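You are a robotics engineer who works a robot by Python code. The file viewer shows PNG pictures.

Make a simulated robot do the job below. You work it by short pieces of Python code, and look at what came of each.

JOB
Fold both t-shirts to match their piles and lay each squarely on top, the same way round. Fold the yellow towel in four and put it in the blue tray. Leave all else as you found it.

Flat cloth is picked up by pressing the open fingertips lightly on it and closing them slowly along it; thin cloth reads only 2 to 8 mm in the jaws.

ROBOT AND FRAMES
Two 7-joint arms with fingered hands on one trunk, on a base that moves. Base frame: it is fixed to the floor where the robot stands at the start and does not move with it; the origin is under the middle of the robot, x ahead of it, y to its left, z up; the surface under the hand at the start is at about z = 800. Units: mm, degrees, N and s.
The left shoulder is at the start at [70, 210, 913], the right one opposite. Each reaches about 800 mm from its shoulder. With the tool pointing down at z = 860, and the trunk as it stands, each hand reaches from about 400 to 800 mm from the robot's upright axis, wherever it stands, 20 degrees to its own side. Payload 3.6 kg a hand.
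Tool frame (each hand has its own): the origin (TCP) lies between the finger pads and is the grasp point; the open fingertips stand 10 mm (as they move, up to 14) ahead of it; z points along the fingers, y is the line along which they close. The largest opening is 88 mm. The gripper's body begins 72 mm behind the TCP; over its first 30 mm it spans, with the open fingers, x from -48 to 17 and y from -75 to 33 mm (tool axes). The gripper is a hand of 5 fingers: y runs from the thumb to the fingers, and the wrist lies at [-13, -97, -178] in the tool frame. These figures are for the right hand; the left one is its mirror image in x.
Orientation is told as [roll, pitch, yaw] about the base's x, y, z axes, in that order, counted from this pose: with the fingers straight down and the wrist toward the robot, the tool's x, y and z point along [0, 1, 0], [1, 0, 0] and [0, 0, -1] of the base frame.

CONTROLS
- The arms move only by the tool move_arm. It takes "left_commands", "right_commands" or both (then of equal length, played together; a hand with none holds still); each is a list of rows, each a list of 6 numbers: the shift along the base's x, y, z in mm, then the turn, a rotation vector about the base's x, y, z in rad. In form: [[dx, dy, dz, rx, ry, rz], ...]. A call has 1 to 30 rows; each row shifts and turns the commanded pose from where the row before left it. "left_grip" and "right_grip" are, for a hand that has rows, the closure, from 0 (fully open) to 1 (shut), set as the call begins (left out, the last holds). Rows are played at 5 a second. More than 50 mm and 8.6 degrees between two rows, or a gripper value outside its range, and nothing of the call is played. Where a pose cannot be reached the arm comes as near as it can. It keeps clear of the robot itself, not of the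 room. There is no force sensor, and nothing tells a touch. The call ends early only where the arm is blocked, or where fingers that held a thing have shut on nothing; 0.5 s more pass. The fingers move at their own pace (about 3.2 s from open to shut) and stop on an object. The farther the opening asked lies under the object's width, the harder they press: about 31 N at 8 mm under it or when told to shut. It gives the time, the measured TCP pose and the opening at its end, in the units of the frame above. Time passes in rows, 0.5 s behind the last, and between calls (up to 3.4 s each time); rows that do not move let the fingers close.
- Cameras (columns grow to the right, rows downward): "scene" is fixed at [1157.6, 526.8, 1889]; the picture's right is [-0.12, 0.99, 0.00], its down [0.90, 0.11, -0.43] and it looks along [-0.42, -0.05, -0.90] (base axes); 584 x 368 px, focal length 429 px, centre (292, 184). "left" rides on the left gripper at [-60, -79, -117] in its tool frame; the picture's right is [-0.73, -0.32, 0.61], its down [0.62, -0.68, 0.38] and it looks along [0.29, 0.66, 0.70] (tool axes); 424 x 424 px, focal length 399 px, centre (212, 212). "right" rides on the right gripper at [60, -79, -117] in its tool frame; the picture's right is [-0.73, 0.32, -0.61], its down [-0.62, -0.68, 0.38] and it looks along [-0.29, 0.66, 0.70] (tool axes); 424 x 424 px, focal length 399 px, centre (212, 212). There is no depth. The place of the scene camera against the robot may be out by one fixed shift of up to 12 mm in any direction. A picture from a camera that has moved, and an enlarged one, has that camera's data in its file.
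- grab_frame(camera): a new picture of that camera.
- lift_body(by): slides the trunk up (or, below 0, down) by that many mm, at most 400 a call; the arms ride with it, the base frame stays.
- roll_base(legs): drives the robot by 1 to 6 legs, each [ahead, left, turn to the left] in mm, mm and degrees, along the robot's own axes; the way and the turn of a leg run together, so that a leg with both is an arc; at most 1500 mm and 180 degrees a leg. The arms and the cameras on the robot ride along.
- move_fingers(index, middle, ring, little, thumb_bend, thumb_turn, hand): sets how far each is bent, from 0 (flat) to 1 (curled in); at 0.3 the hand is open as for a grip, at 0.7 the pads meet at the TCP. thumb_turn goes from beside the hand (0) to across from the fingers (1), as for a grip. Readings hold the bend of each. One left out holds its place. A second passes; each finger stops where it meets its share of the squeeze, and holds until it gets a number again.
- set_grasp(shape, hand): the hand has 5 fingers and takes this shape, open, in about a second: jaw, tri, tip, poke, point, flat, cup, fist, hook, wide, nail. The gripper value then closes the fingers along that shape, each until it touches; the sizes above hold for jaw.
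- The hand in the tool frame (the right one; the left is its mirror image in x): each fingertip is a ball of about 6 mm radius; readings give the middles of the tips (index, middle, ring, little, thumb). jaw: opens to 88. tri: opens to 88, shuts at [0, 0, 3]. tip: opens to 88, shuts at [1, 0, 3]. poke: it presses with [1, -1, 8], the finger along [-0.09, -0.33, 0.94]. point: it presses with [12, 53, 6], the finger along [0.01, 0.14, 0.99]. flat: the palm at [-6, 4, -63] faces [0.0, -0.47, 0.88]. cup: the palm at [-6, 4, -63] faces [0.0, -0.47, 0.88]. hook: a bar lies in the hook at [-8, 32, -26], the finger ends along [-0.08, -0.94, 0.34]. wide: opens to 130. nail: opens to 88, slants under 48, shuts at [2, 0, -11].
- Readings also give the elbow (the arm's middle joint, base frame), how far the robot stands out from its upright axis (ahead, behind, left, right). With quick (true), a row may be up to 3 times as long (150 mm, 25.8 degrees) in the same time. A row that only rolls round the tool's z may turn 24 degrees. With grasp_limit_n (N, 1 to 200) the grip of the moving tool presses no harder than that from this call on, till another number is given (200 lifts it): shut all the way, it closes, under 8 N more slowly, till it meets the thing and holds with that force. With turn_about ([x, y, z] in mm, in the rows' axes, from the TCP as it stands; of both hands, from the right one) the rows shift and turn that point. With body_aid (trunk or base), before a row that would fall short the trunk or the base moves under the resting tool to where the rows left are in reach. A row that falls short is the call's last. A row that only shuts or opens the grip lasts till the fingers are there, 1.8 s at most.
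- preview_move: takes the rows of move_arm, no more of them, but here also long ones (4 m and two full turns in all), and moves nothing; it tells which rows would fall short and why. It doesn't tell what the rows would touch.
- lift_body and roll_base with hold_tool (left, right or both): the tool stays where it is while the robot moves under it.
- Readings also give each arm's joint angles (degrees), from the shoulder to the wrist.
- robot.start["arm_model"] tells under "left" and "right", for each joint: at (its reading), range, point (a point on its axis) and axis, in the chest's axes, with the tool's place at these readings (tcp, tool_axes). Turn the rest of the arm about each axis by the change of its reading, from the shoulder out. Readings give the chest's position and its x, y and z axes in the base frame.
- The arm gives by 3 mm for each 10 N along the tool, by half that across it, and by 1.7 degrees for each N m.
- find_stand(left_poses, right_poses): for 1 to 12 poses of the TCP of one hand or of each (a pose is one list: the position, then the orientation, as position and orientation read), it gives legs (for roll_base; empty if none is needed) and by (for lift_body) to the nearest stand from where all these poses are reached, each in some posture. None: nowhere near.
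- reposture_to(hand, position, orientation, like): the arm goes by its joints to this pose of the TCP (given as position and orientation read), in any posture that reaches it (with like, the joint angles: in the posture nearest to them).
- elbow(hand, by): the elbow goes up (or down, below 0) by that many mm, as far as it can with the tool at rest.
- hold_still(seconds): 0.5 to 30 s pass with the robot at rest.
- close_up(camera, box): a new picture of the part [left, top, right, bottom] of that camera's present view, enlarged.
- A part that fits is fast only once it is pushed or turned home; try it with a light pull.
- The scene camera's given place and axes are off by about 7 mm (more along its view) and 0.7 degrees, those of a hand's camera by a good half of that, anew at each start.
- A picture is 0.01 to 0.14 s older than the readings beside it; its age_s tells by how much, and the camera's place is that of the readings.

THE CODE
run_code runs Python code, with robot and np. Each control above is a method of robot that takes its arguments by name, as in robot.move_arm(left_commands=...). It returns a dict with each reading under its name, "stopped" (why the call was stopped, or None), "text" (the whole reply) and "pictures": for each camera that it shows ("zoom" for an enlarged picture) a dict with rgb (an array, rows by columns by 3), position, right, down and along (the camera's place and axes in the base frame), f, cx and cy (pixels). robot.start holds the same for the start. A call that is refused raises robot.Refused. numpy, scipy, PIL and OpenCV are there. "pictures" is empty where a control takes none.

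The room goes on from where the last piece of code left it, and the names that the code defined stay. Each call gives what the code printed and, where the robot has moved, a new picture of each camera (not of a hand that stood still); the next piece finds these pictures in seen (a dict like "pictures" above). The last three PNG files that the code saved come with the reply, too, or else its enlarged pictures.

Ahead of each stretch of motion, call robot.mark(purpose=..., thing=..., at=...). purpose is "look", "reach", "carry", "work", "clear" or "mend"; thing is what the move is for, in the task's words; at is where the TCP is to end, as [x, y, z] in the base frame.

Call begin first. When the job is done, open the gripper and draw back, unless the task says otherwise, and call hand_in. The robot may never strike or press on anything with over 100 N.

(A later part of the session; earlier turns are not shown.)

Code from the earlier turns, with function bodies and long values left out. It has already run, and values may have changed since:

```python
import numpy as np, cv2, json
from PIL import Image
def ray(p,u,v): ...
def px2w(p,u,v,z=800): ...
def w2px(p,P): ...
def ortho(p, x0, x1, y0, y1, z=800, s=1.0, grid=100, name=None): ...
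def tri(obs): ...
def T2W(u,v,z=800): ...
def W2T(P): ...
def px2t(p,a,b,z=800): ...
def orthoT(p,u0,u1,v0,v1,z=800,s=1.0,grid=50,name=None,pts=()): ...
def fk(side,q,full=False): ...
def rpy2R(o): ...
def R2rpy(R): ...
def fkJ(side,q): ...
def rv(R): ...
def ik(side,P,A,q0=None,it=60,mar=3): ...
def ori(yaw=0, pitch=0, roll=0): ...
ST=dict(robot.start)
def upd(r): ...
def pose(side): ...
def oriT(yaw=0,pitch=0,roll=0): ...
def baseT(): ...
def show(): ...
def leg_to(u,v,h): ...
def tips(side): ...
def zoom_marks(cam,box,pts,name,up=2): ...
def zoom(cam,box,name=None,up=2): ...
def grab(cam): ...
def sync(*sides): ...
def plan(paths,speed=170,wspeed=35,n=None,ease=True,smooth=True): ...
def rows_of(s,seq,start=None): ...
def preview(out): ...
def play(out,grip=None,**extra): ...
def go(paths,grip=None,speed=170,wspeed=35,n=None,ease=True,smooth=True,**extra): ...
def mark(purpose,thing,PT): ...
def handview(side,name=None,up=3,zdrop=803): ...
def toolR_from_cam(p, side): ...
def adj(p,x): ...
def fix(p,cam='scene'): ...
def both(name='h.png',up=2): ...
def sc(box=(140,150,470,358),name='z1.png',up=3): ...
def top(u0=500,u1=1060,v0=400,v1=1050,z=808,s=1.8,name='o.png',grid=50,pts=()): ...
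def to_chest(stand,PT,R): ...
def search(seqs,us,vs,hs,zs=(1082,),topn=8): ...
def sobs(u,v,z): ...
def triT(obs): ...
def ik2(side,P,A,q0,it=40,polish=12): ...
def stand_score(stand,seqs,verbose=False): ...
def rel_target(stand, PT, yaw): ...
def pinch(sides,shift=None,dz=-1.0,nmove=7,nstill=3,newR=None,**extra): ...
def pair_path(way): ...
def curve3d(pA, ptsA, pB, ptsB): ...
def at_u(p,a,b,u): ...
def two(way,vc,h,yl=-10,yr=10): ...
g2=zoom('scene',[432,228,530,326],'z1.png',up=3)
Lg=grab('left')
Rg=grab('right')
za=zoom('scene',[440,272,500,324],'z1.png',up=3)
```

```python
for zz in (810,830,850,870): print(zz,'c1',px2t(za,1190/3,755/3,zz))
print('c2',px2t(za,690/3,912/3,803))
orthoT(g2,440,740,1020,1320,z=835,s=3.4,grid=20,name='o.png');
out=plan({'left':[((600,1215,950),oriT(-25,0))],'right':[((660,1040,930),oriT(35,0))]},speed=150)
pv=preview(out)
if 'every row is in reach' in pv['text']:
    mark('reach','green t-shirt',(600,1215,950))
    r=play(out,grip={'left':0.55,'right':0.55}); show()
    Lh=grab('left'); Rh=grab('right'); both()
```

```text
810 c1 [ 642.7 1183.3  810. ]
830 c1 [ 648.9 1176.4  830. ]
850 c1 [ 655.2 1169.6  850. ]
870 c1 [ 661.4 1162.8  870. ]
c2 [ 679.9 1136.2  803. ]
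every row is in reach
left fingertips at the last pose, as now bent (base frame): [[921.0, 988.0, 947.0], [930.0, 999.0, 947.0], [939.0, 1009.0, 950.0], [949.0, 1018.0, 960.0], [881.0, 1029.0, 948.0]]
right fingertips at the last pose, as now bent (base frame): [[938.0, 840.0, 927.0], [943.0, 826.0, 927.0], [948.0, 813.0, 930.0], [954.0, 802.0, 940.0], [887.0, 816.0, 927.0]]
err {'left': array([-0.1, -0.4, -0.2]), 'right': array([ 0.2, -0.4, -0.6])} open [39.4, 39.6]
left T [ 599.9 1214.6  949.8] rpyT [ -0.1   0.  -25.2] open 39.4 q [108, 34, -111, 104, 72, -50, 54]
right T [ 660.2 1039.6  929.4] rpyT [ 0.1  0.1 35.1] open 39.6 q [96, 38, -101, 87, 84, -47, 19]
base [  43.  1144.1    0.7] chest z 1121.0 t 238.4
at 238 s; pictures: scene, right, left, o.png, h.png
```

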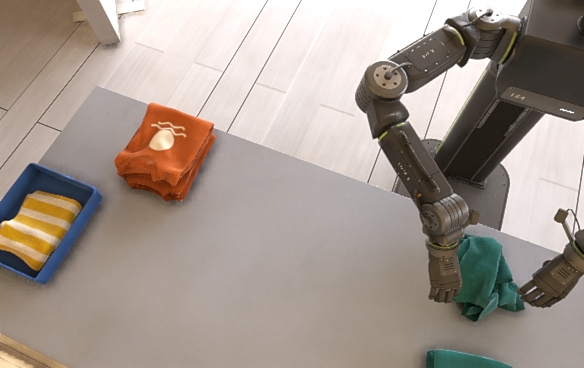

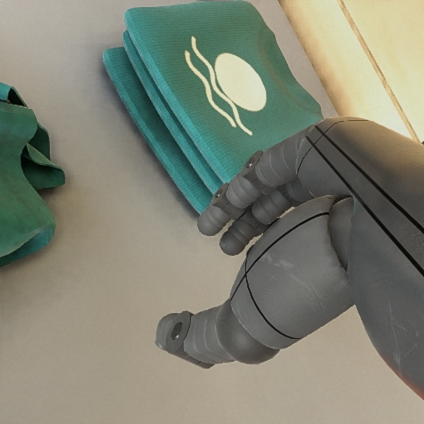

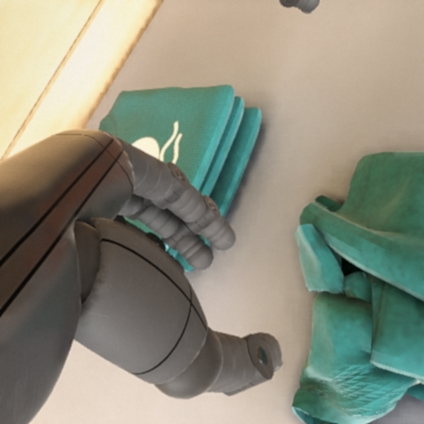

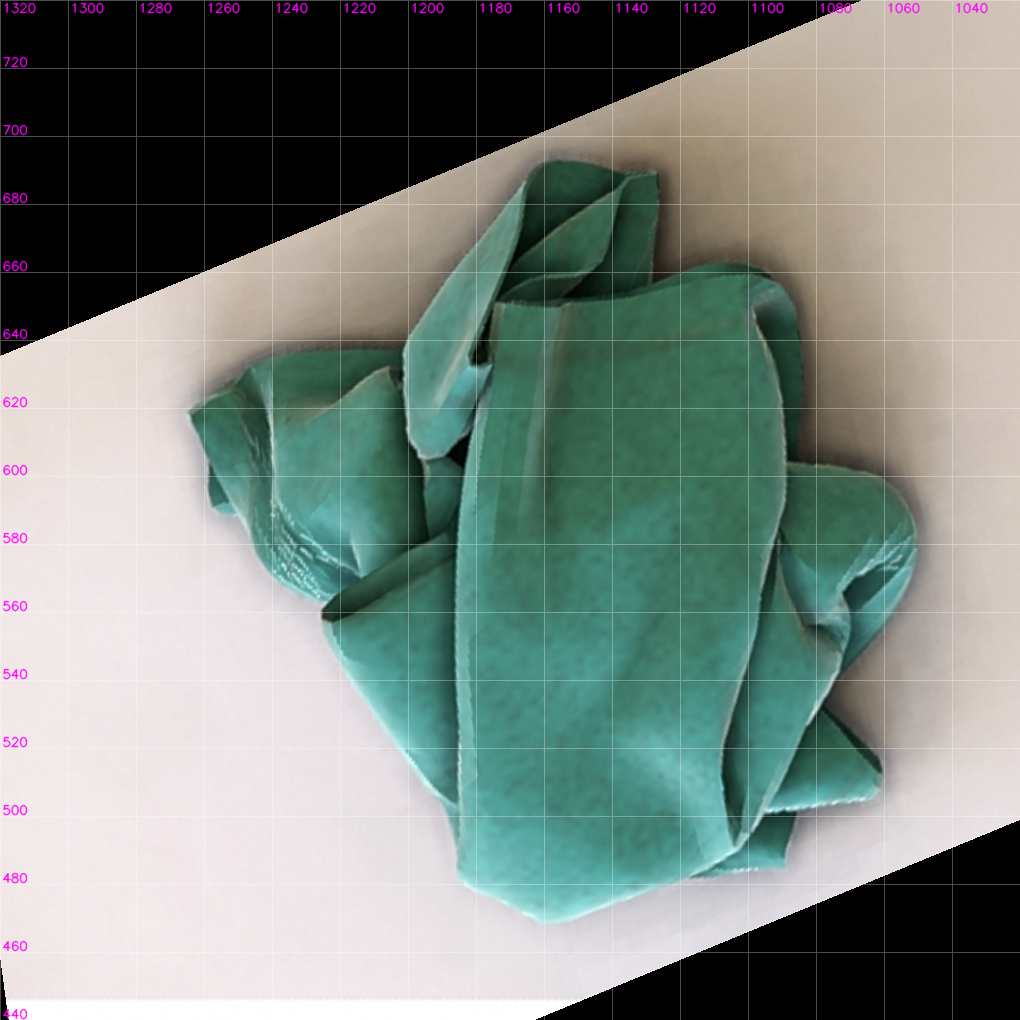

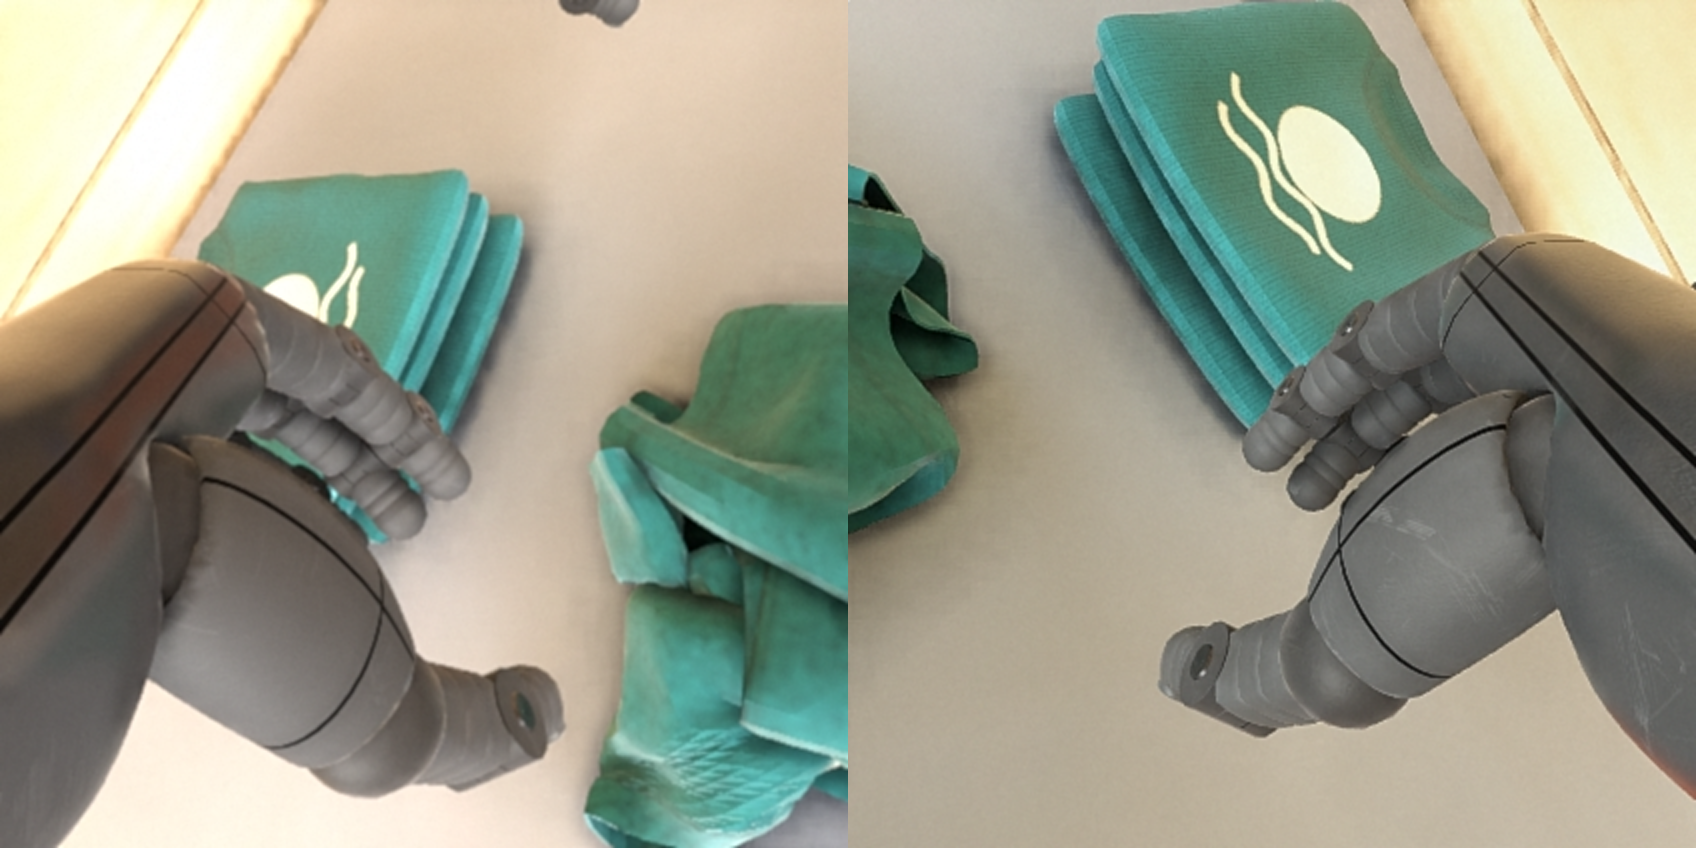

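```python
zL=zoom('left',[280,160,424,304],'l.png'); zR=zoom('right',[0,70,140,210],'r.png')
print('wave L end',triT([(Lg,499/2,116/2),(Rh,(1234-848)/2,74/2)]))
print('wave2 L end',triT([(Lg,532/2,105/2),(Rh,(1221-848)/2,103/2)]))
print('wave R end',triT([(Rg,(944-848)/2,33/2),(Rh,(1351-848)/2,269/2),(Lh,354/2,243/2)]))
print('wave2 R end',triT([(Rg,(904-848)/2,26/2),(Rh,(1317-848)/2,252/2),(Lh,362/2,268/2)]))
zP=zoom('right',[90,0,340,230])
ims=[orthoT(q,740,1060,1040,1340,z=852,s=1.9,grid=20) for q in (Lg,zP,Lh)]
Image.fromarray(np.hstack(ims)).save('o.png')
```

```text
wave L end (array([ 817.2, 1227. ,  859.4]), array([0.2, 0.2]))
wave2 L end (array([ 803.6, 1212.9,  857.2]), array([0.3, 0.3]))
wave R end (array([ 835.3, 1130.5,  857. ]), array([1. , 1.2, 0.2]))
wave2 R end (array([ 820.8, 1140.5,  855.7]), array([1.2, 1.4, 0.5]))
at 238 s; pictures: l.png, r.png, o.png
```

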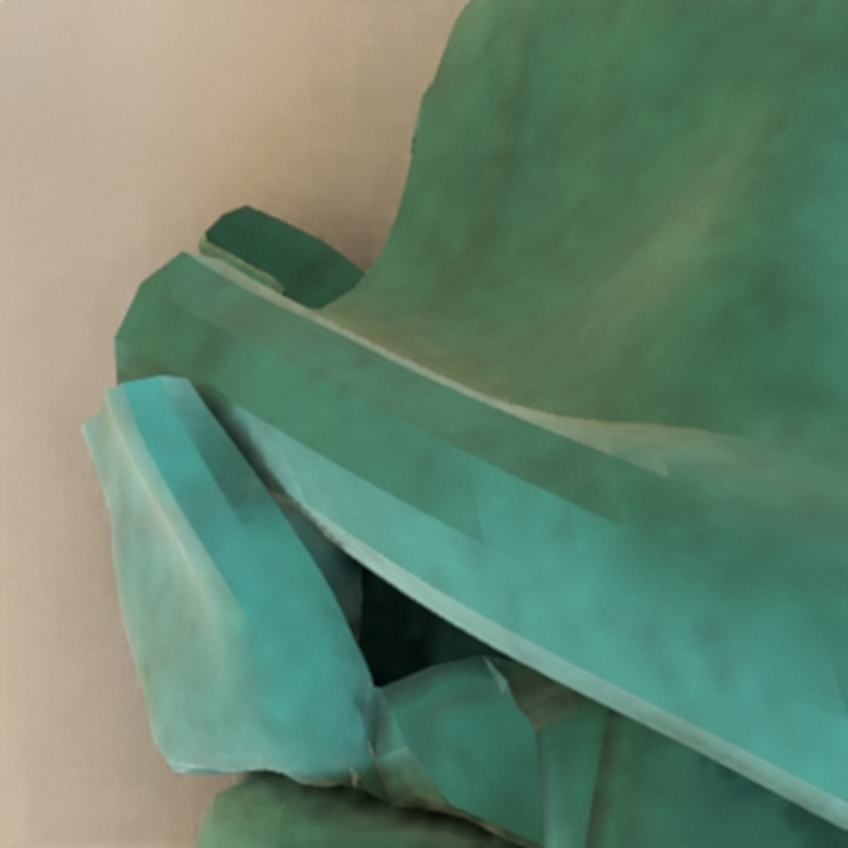

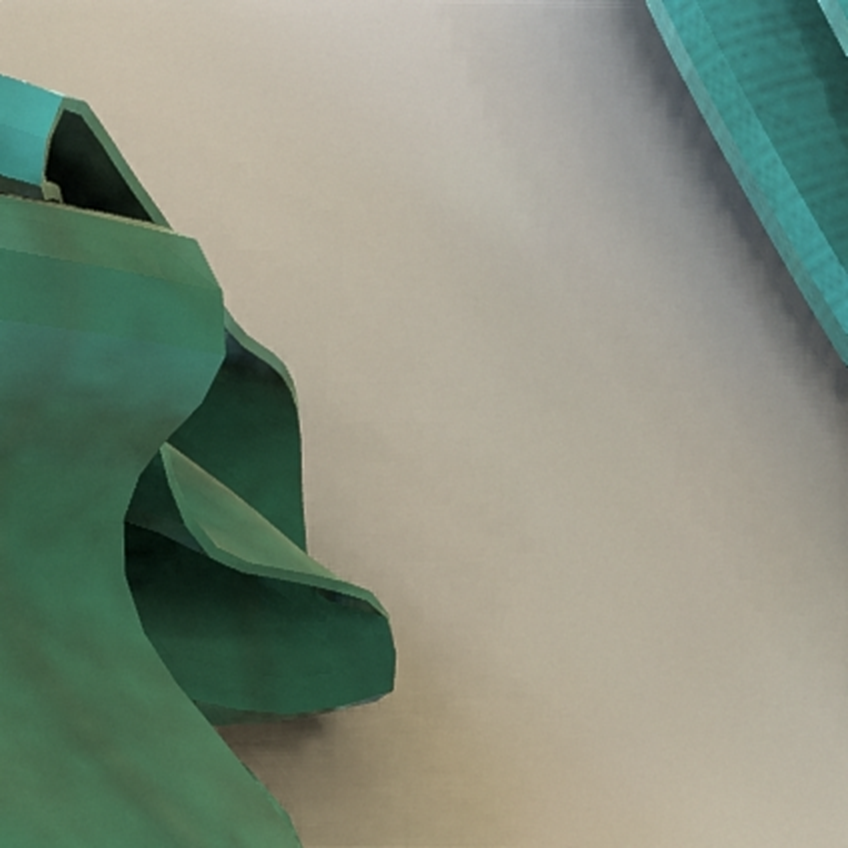

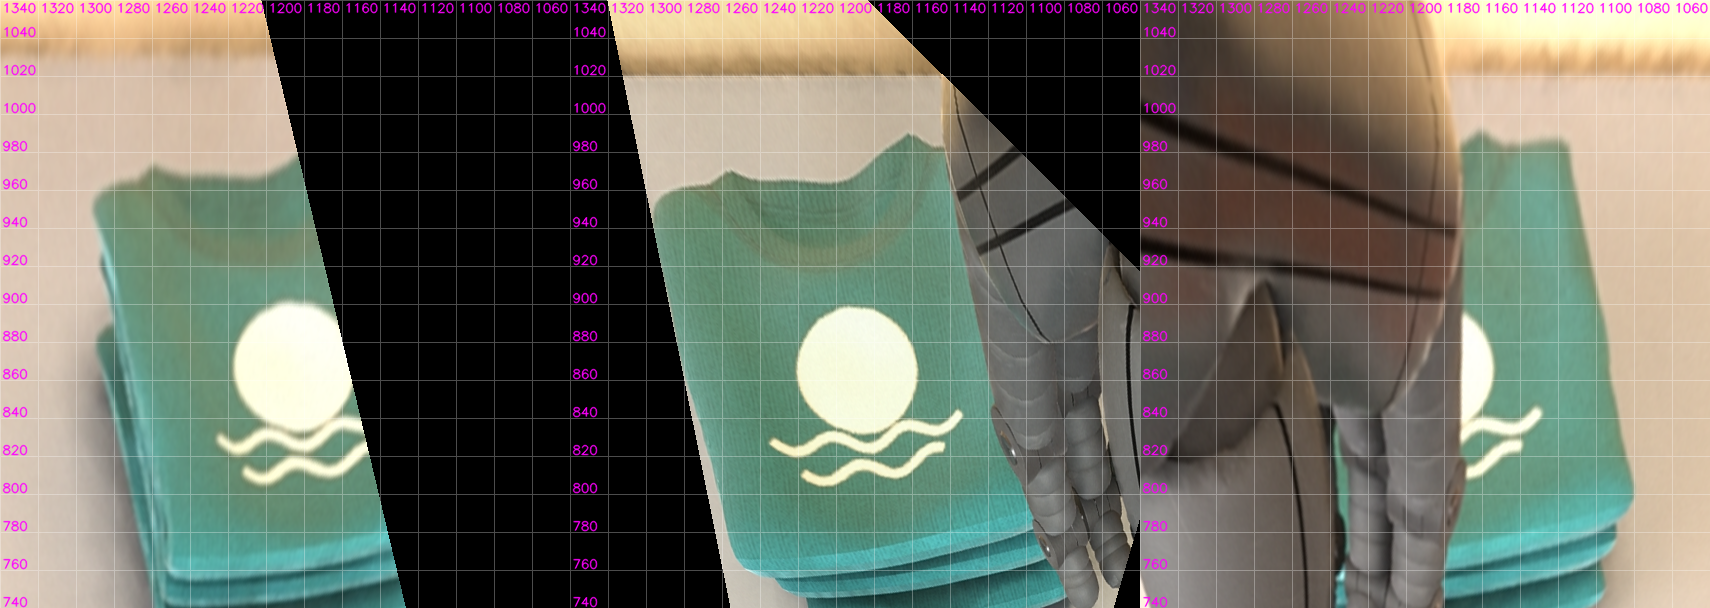

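```python
show()
```

```text
left T [ 599.9 1214.6  949.8] rpyT [ -0.1   0.  -25.2] open 39.4 q [108, 34, -111, 104, 72, -50, 54]
right T [ 660.2 1039.6  929.4] rpyT [ 0.1  0.1 35.1] open 39.6 q [96, 38, -101, 87, 84, -47, 19]
base [  43.  1144.1    0.7] chest z 1121.0 t 238.4
at 238 s; pictures: none, as the robot has not moved
```

```python
s0=zoom('scene',[0,0,584,368],'z0.png',2)
print(za['rgb'].shape, zL['rgb'].shape, zR['rgb'].shape)
print(triT([(za,1190/3,755/3),(zL,117/2,345/2),(zR,195/2,238/2)]))
print(triT([(za,690/3,912/3),(zL,245/2,207/2),(zR,393/2,690/2)]))
both('h.png')
Image.fromarray(cv2.resize(za['rgb'],None,fx=3,fy=3,interpolation=cv2.INTER_CUBIC)).save('z1.png')
```

```text
(368, 584, 3) (424, 424, 3) (424, 424, 3)
(array([ 657.3, 1165.1,  854.6]), array([2.8, 1.4, 2.4]))
(array([ 682.1, 1133.8,  809.8]), array([0.5, 0.9, 1.2]))
at 238 s; pictures: z0.png, h.png, z1.png
```

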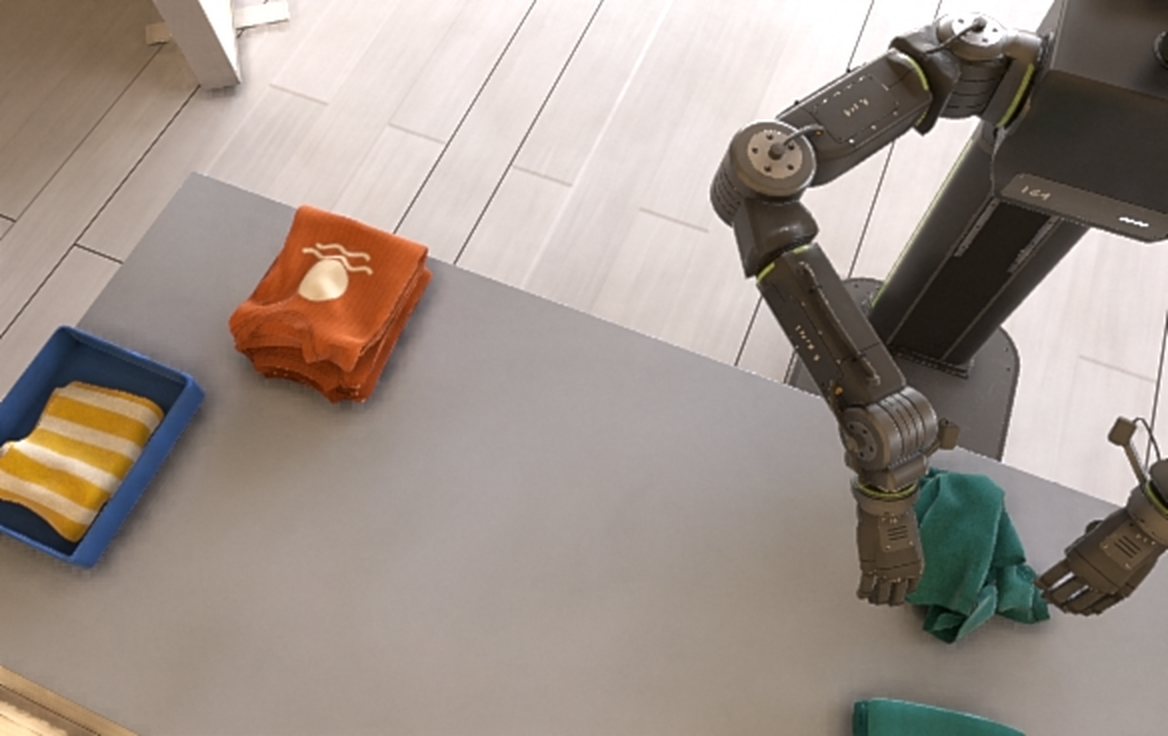

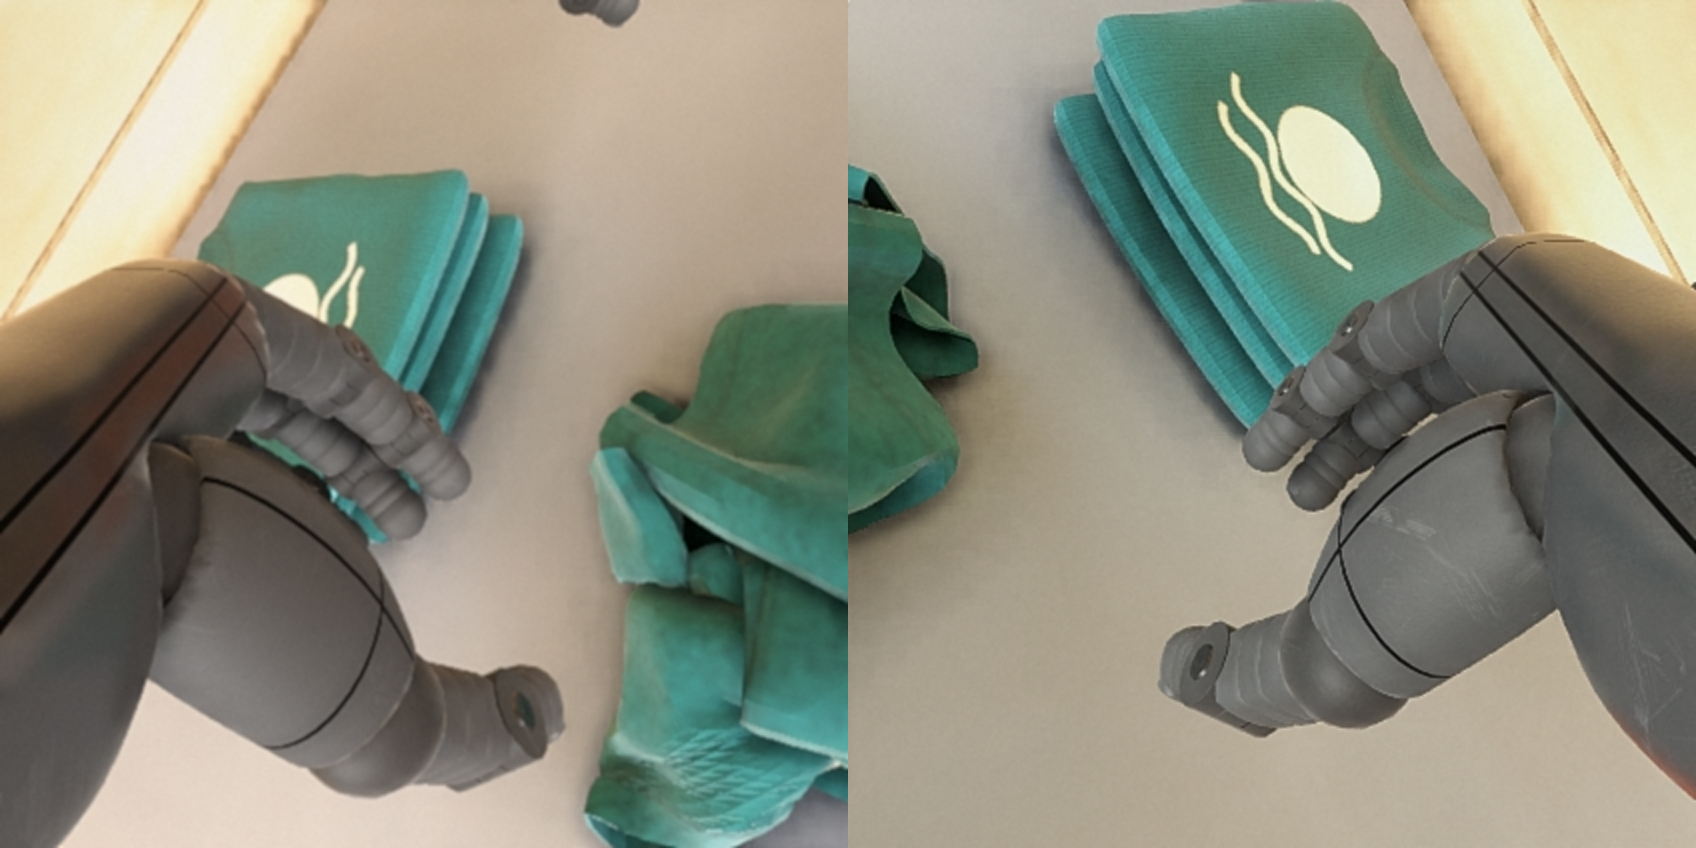

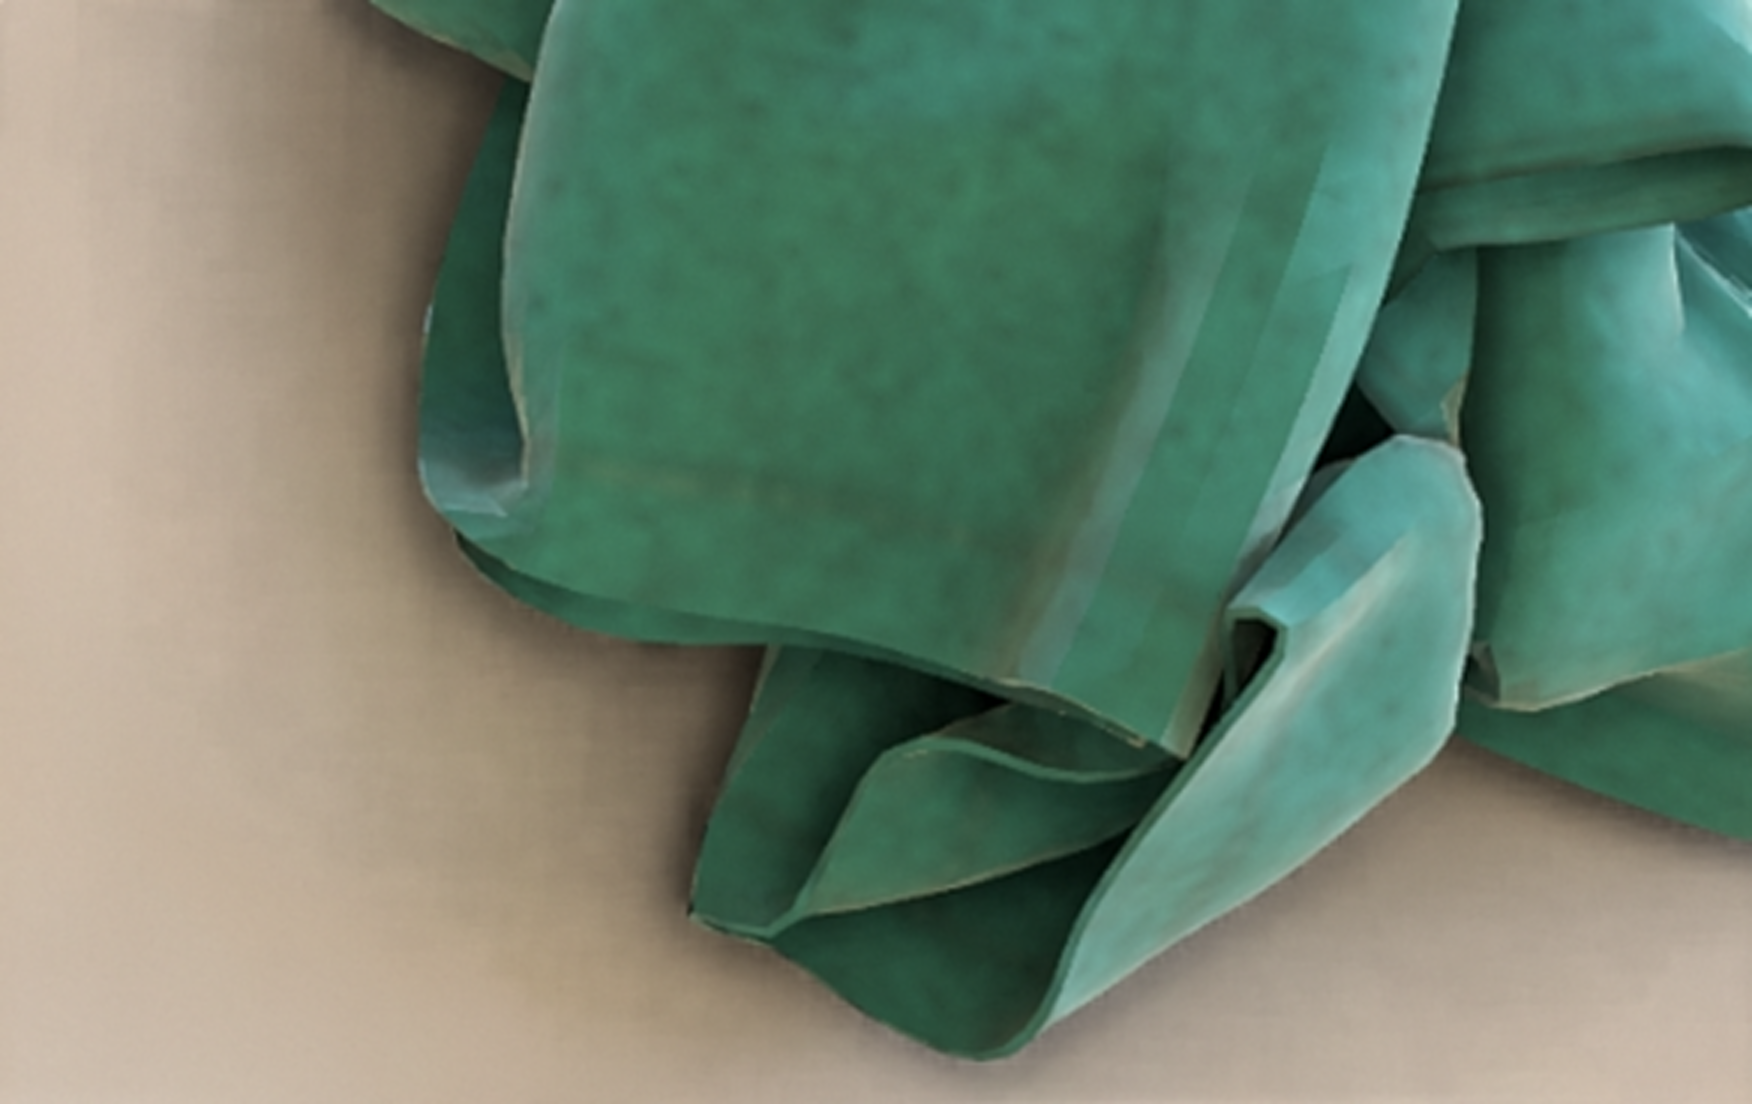

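```python
a=cv2.resize(zL['rgb'],None,fx=2,fy=2,interpolation=cv2.INTER_CUBIC); b=cv2.resize(zR['rgb'],None,fx=2,fy=2,interpolation=cv2.INTER_CUBIC)
Image.fromarray(np.hstack([a,b])).save('h.png')
zb=zoom('scene',[430,225,545,330],'z1.png',2)
im=orthoT([zb],440,740,1000,1300,z=830,s=3,grid=25,name='o.png')
```

```text
at 238 s; pictures: h.png, z1.png, o.png
```

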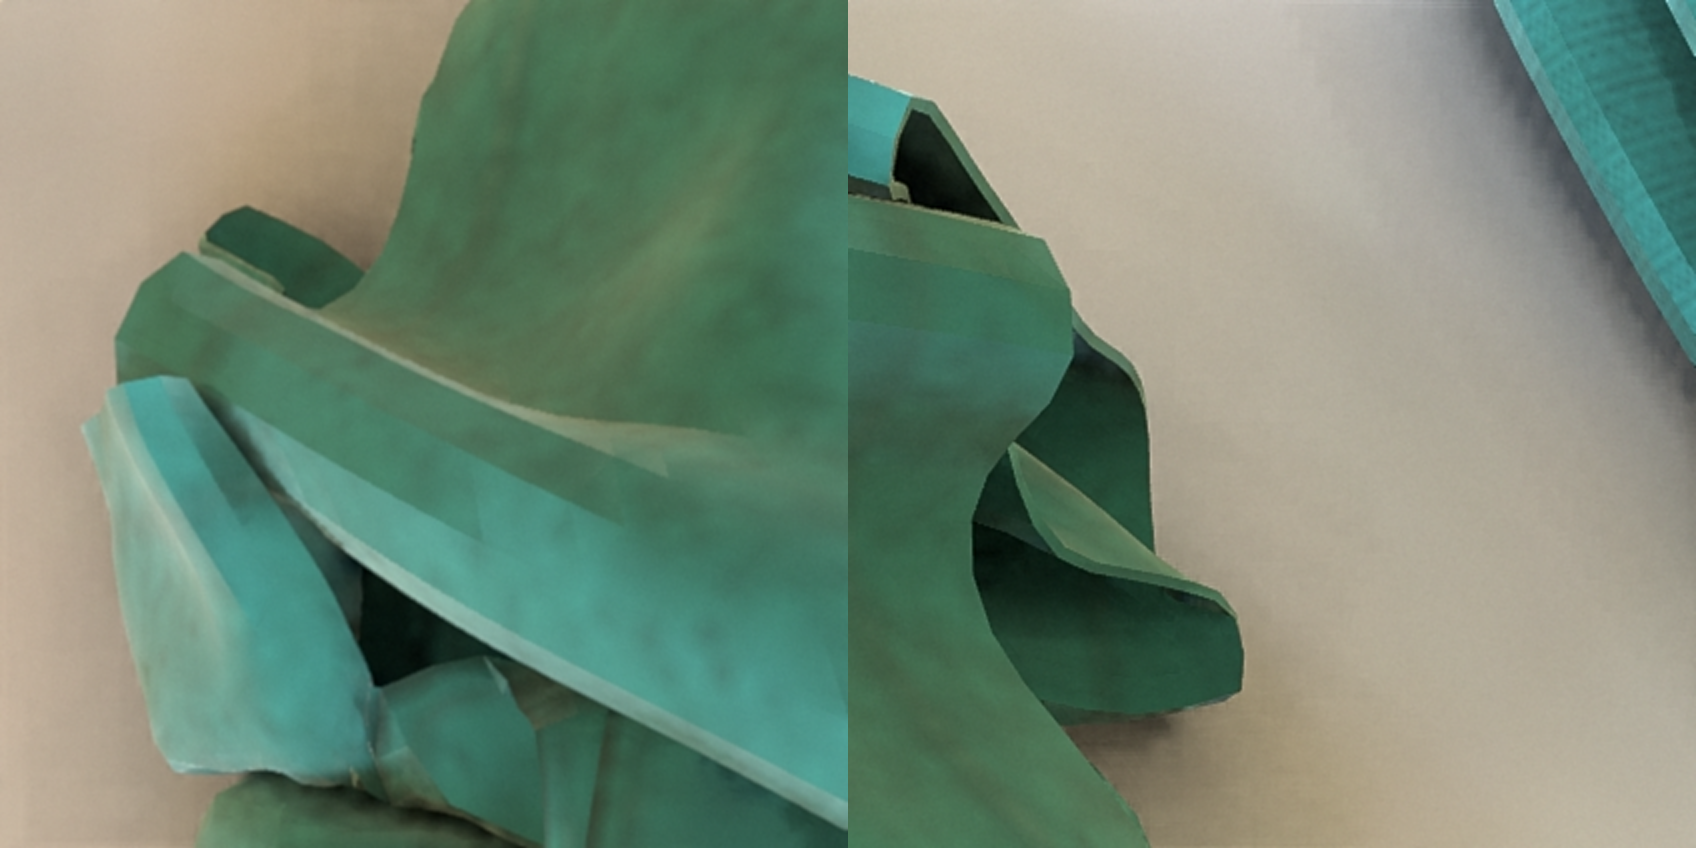

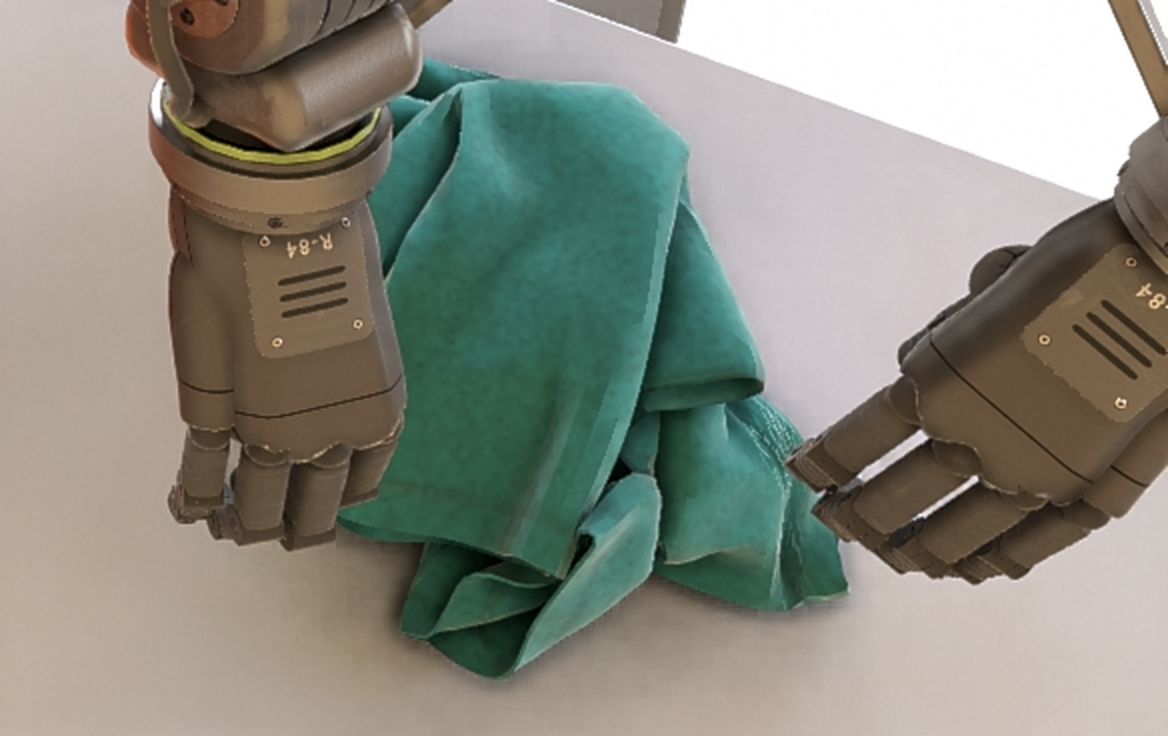

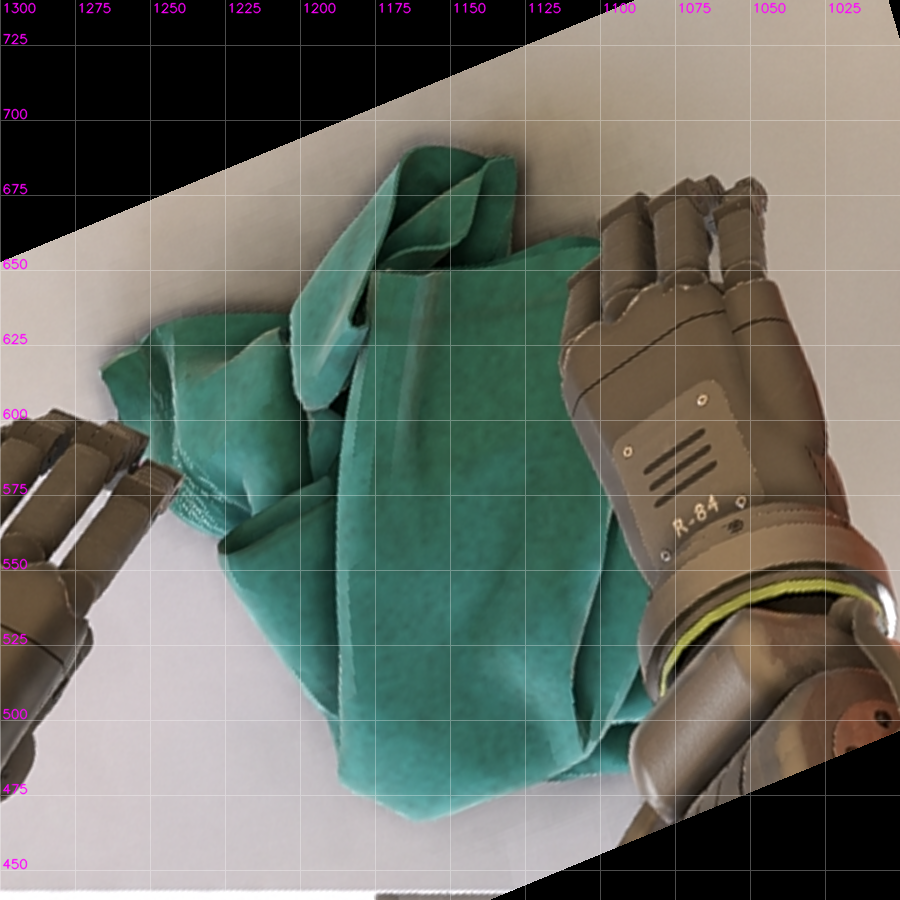

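```python
eR=[((x-848)/2,y/2) for x,y in [(1150,848),(1100,770),(1060,725),(1020,680),(990,635),(974,575),(972,520),(988,470),(1015,440),(1050,402),(1074,355),(1070,290),(1045,240)]]
eS=[(x/3,y/3) for x,y in [(456,535),(520,575),(600,602),(700,618),(780,630),(900,655),(1000,680),(1030,682),(1090,710),(1140,735),(1190,757)]]
eL=[(x/2,y/2) for x,y in [(470,0),(425,95),(412,150),(395,235),(365,272),(350,295),(320,308)]]
print('R vs S'); curve3d(zR,eR,za,eS)
print('L vs R'); curve3d(zL,eL,zR,eR)
eL2=[(x/2,y/2) for x,y in [(190,252),(147,280),(117,340),(118,380)]]
print('L2 vs R'); curve3d(zL,eL2,zR,eR)
print('L2 vs S'); curve3d(zL,eL2,za,eS)
# loop
print('loop',triT([(za,1250/3,610/3),(zR,(915-848)/2,97/2),(zL,108/2,390/2)]))
print('loop2',triT([(za,1280/3,625/3),(zR,(933-848)/2,102/2),(zL,108/2,400/2)]))
# inner layer
iS=[(x/3,y/3) for x,y in [(1170,770),(1080,778),(950,738),(885,755),(800,915),(770,935),(690,912)]]
iR=[((x-848)/2,y/2) for x,y in [(1012,445),(1030,515),(1062,555),(1095,570),(1190,585),(1225,600),(1242,630),(1242,690)]]
print('inner'); curve3d(zR,iR,za,iS)
oS=[(x/3,y/3) for x,y in [(1280,650),(1190,765),(1090,900),(1050,1020),(990,1058),(900,1020),(770,940)]]
oR=[((x-848)/2,y/2) for x,y in [(933,102),(1020,230),(1075,310),(1130,360),(1145,400),(1155,550)]]
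print('outer'); curve3d(zR,oR,za,oS)
```

```text
R vs S
(151.0, 424.0) [ 657.7 1111.   830.3] [0. 0.]
(126.0, 385.0) [ 655.8 1119.6  830.7] [0. 0.]
(106.0, 362.5) [ 654.2 1125.1  829.7] [0.1 0.1]
(86.0, 340.0) [ 652.6 1130.7  828.7] [0.1 0.1]
(71.0, 317.5) [ 651.6 1135.8  828.5] [0.1 0.1]
(63.0, 287.5) [ 651.2 1141.2  831. ] [0. 0.]
(62.0, 260.0) [ 651.4 1145.2  834.5] [0. 0.]
(70.0, 235.0) [ 652.4 1147.8  839.5] [0. 0.]
(83.5, 220.0) [ 653.7 1147.9  844.4] [0.1 0.1]
(101.0, 201.0) [ 655.2 1148.4  850.5] [0. 0.]
(113.0, 177.5) [ 656.1 1149.7  856.5] [0. 0.]
(111.0, 145.0) [ 657.1 1155.   858.5] [0.1 0.1]
(98.5, 120.0) [ 657.4 1161.2  857.2] [0. 0.]
L vs R
(235.0, 0.0) [ 638.  1116.8  860.2] [1.2 1.2]
(212.5, 47.5) [ 645.3 1123.1  845. ] [0.5 0.5]
(206.0, 75.0) [ 648.5 1127.1  836.6] [0.7 0.7]
(197.5, 117.5) [ 655.4 1132.9  819.8] [1.3 1.3]
(182.5, 136.0) [ 660.2 1136.5  811.3] [0.3 0.3]
(175.0, 147.5) [ 666.1 1137.7  801. ] [0. 0.]
(160.0, 154.0) [ 654.2 1145.7  825.3] [0. 0.]
L2 vs R
(95.0, 126.0) [ 657.2 1150.7  849.9] [0. 0.]
(73.5, 140.0) [ 660.1 1155.6  850.2] [0. 0.]
(58.5, 170.0) [ 664.5 1162.2  842.8] [0. 0.]
(59.0, 190.0) [ 668.9 1165.   832. ] [0. 0.]
L2 vs S
(95.0, 126.0) [ 655.1 1151.2  853. ] [0. 0.]
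(73.5, 140.0) [ 656.3 1156.5  855.4] [0.1 0.1]
(58.5, 170.0) [ 656.5 1163.9  854.2] [0. 0.]
(59.0, 190.0) [ 655.7 1167.4  851.2] [0.1 0.1]
loop (array([ 644.3, 1168.6,  868.1]), array([2.6, 1.3, 2.5]))
loop2 (array([ 645.1, 1170. ,  867.5]), array([1.9, 2.7, 1.9]))
inner
(82.0, 222.5) [ 658.2 1153.3  833.6] [0. 0.]
(91.0, 257.5) [ 659.5 1148.   828.8] [0. 0.]
(107.0, 277.5) [ 663.7 1145.9  823.1] [0. 0.]
(123.5, 285.0) [ 668.4 1145.8  818.9] [0. 0.]
(171.0, 292.5) [ 678.8 1143.8  816.6] [0. 0.]
(188.5, 300.0) [ 682.  1141.6  816.5] [0. 0.]
(197.0, 315.0) [ 682.8 1138.1  815.9] [0.1 0.1]
(197.0, 345.0) [ 682.4 1133.2  811.8] [0.4 0.4]
outer
(42.5, 51.0) [ 648.2 1169.8  865.7] [0.1 0.1]
(86.0, 115.0) [ 660.5 1168.7  847.3] [0.1 0.1]
(113.5, 155.0) [ 670.1 1168.5  832.6] [0. 0.]
(141.0, 180.0) [ 681.6 1170.8  817.9] [0. 0.]
(148.5, 200.0) [ 684.6 1169.1  811.9] [0. 0.]
(153.5, 275.0) [ 682.  1153.5  805.8] [0.1 0.1]
at 238 s; pictures: none, as the robot has not moved
```

```python
sS=[(x/3,y/3) for x,y in [(1190,757),(1232,600),(1310,470),(1350,385),(1385,305),(1420,170),(1457,0)]]
sL=[(x/2,y/2) for x,y in [(265,480),(300,520),(340,555),(450,620),(560,675),(700,750),(848,828)]]
print('side edge'); curve3d(zL,sL,za,sS)
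lS=[(x/3,y/3) for x,y in [(1230,610),(1270,545),(1320,475),(1400,435),(1445,440),(1480,510),(1455,730),(1420,770),(1050,1020)]]
lL=[(x/2,y/2) for x,y in [(165,377),(190,382),(270,490),(330,590),(375,690),(372,750),(355,780),(175,772),(130,660),(85,428)]]
print('loop'); curve3d(zL,lL,za,lS)
rS=[(x/3,y/3) for x,y in [(1030,682),(1090,545),(1180,340),(1250,160)]]
rL=[(x/2,y/2) for x,y in [(190,252),(320,320),(500,405),(665,470)]]
print('ridge'); curve3d(zL,rL,za,rS)
print(ST['left_fingertips'])
```

```text
side edge
(132.5, 240.0) [ 631.  1170.7  855.6] [0. 0.]
(150.0, 260.0) [ 626.5 1172.6  853.5] [0. 0.]
(170.0, 277.5) [ 619.9 1174.1  855. ] [0. 0.]
(225.0, 310.0) [ 603.7 1175.4  861.6] [0. 0.]
(280.0, 337.5) [ 591.4 1175.5  863.7] [0. 0.]
(350.0, 375.0) [ 578.2 1175.7  863.4] [0.1 0.1]
(424.0, 414.0) [ 565.4 1175.9  863.3] [0.1 0.1]
loop
(82.5, 188.5) [ 625.3 1170.3  889.6] [0. 0.]
(95.0, 191.0) [ 637.2 1166.5  867.2] [0. 0.]
(135.0, 245.0) [ 629.3 1171.6  856.7] [0. 0.]
(165.0, 295.0) [ 627.2 1176.3  839.3] [0. 0.]
(187.5, 345.0) [ 612.  1183.7  849.6] [0.1 0.1]
(186.0, 375.0) [ 609.7 1189.   848.7] [0.1 0.1]
(177.5, 390.0) [ 610.9 1192.4  846. ] [0.1 0.1]
(87.5, 386.0) [ 634.3 1201.6  834.7] [0. 0.]
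(65.0, 330.0) [ 650.5 1193.5  827.3] [0. 0.]
(42.5, 214.0) [ 628.9 1177.9  891. ] [0.1 0.1]
ridge
(95.0, 126.0) [ 655.  1151.   852.8] [0.3 0.3]
(160.0, 160.0) [ 634.7 1153.3  856.4] [0. 0.]
(250.0, 202.5) [ 609.1 1155.4  863.9] [0. 0.]
(332.5, 235.0) [ 592.6 1156.1  865.6] [1.1 1.1]
[[-5.9, 26.2, 3.0], [10.2, 24.8, 3.0], [22.4, 25.2, -0.2], [36.1, 27.6, -9.8], [-0.3, -26.2, 1.9]]
at 238 s; pictures: none, as the robot has not moved
```

```python
print('blob',triT([(za,1460/3,400/3),(zL,540/2,725/2)]), triT([(za,1440/3,245/3),(zL,610/2,712/2)]),triT([(za,1395/3,430/3),(zL,378/2,688/2)]),triT([(za,1355/3,375/3),(zL,440/2,660/2)]))
print('blob2',triT([(za,1385/3,305/3),(zL,487/2,657/2)]))
def tcp_from_thumb(PT,R,t=(-0.3,-26.2,1.9)):
    return tuple(W2T(T2W(*PT)-R@np.array(t)))
R1=oriT(-78,22)
pts=[(598,1187,890),(598,1186,850)]
way=[(tcp_from_thumb(p,R1),R1) for p in pts]
print(np.round([w[0] for w in way],1))
out=plan({'left':way},speed=120,wspeed=35); print(len(out['left'])); preview(out)
b=baseT()
stand_score((b[0],b[1],b[2],1121),{'left':way+[(tcp_from_thumb((636,1162,862),R1),R1)]},True)
```

```text
blob (array([ 601. , 1184.6,  847.3]), array([6.6, 6.6])) (array([ 589.9, 1178.5,  858.1]), array([3.2, 3.2])) (array([ 611.4, 1183.4,  850.8]), array([0.2, 0.2])) (array([ 607.1, 1178.1,  851.2]), array([0.3, 0.3]))
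blob2 (array([ 600.5, 1176.8,  858.2]), array([0.2, 0.2]))
[[ 603.2 1164.   901.6]
 [ 603.2 1163.   861.6]]
12
every row is in reach
left fingertips at the last pose, as now bent (base frame): [[885.0, 934.0, 869.0], [899.0, 934.0, 868.0], [913.0, 934.0, 871.0], [926.0, 935.0, 881.0], [893.0, 982.0, 850.0]]
left (np.float64(603.1960985168158), np.float64(1163.997198769395), np.float64(901.5763420711738)) [ 104.   28. -131.   85.   10.   27.   81.] 16
left (np.float64(603.1960985168157), np.float64(1162.997198769395), np.float64(861.5763420711738)) [  90.   32. -115.   82.  -16.   27.   96.] 32
left (np.float64(641.1960985168158), np.float64(1138.997198769395), np.float64(873.5763420711738)) [ 80.  26. -96.  69. -40.  37. 112.] 41
at 238 s; pictures: scene
```

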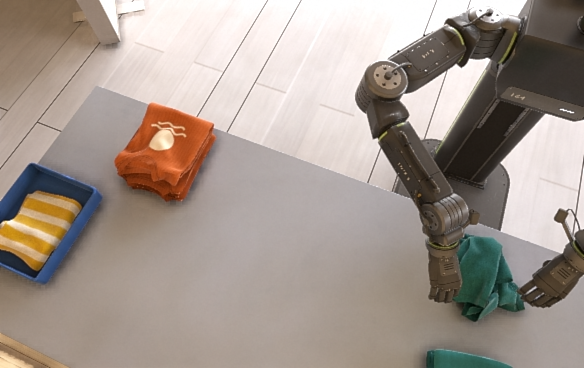

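```python
mark('reach','green t-shirt hem corner',(640,1150,865))
r=go({'left':[((622,1166,905),R1)]},speed=120,wspeed=36)
show()
p,im=handview('left','h.png',3,zdrop=850)
zL2=zoom('left',[230,170,400,340],'z1.png',2)
```

```text
err {'left': array([-0.3, -0.4,  0. ])} open [39.6]
left T [ 621.7 1165.6  905. ] rpyT [  0.1 -22.2 -78.1] open 39.6 q [75, 33, -82, 79, 123, -42, -56]
right T [ 660.2 1039.6  929.5] rpyT [ 0.1  0.1 35. ] open 39.6 q [96, 38, -101, 87, 84, -47, 19]
base [  43.  1144.1    0.7] chest z 1121.8 t 241.0
at 241 s; pictures: scene, left, h.png, z1.png
```

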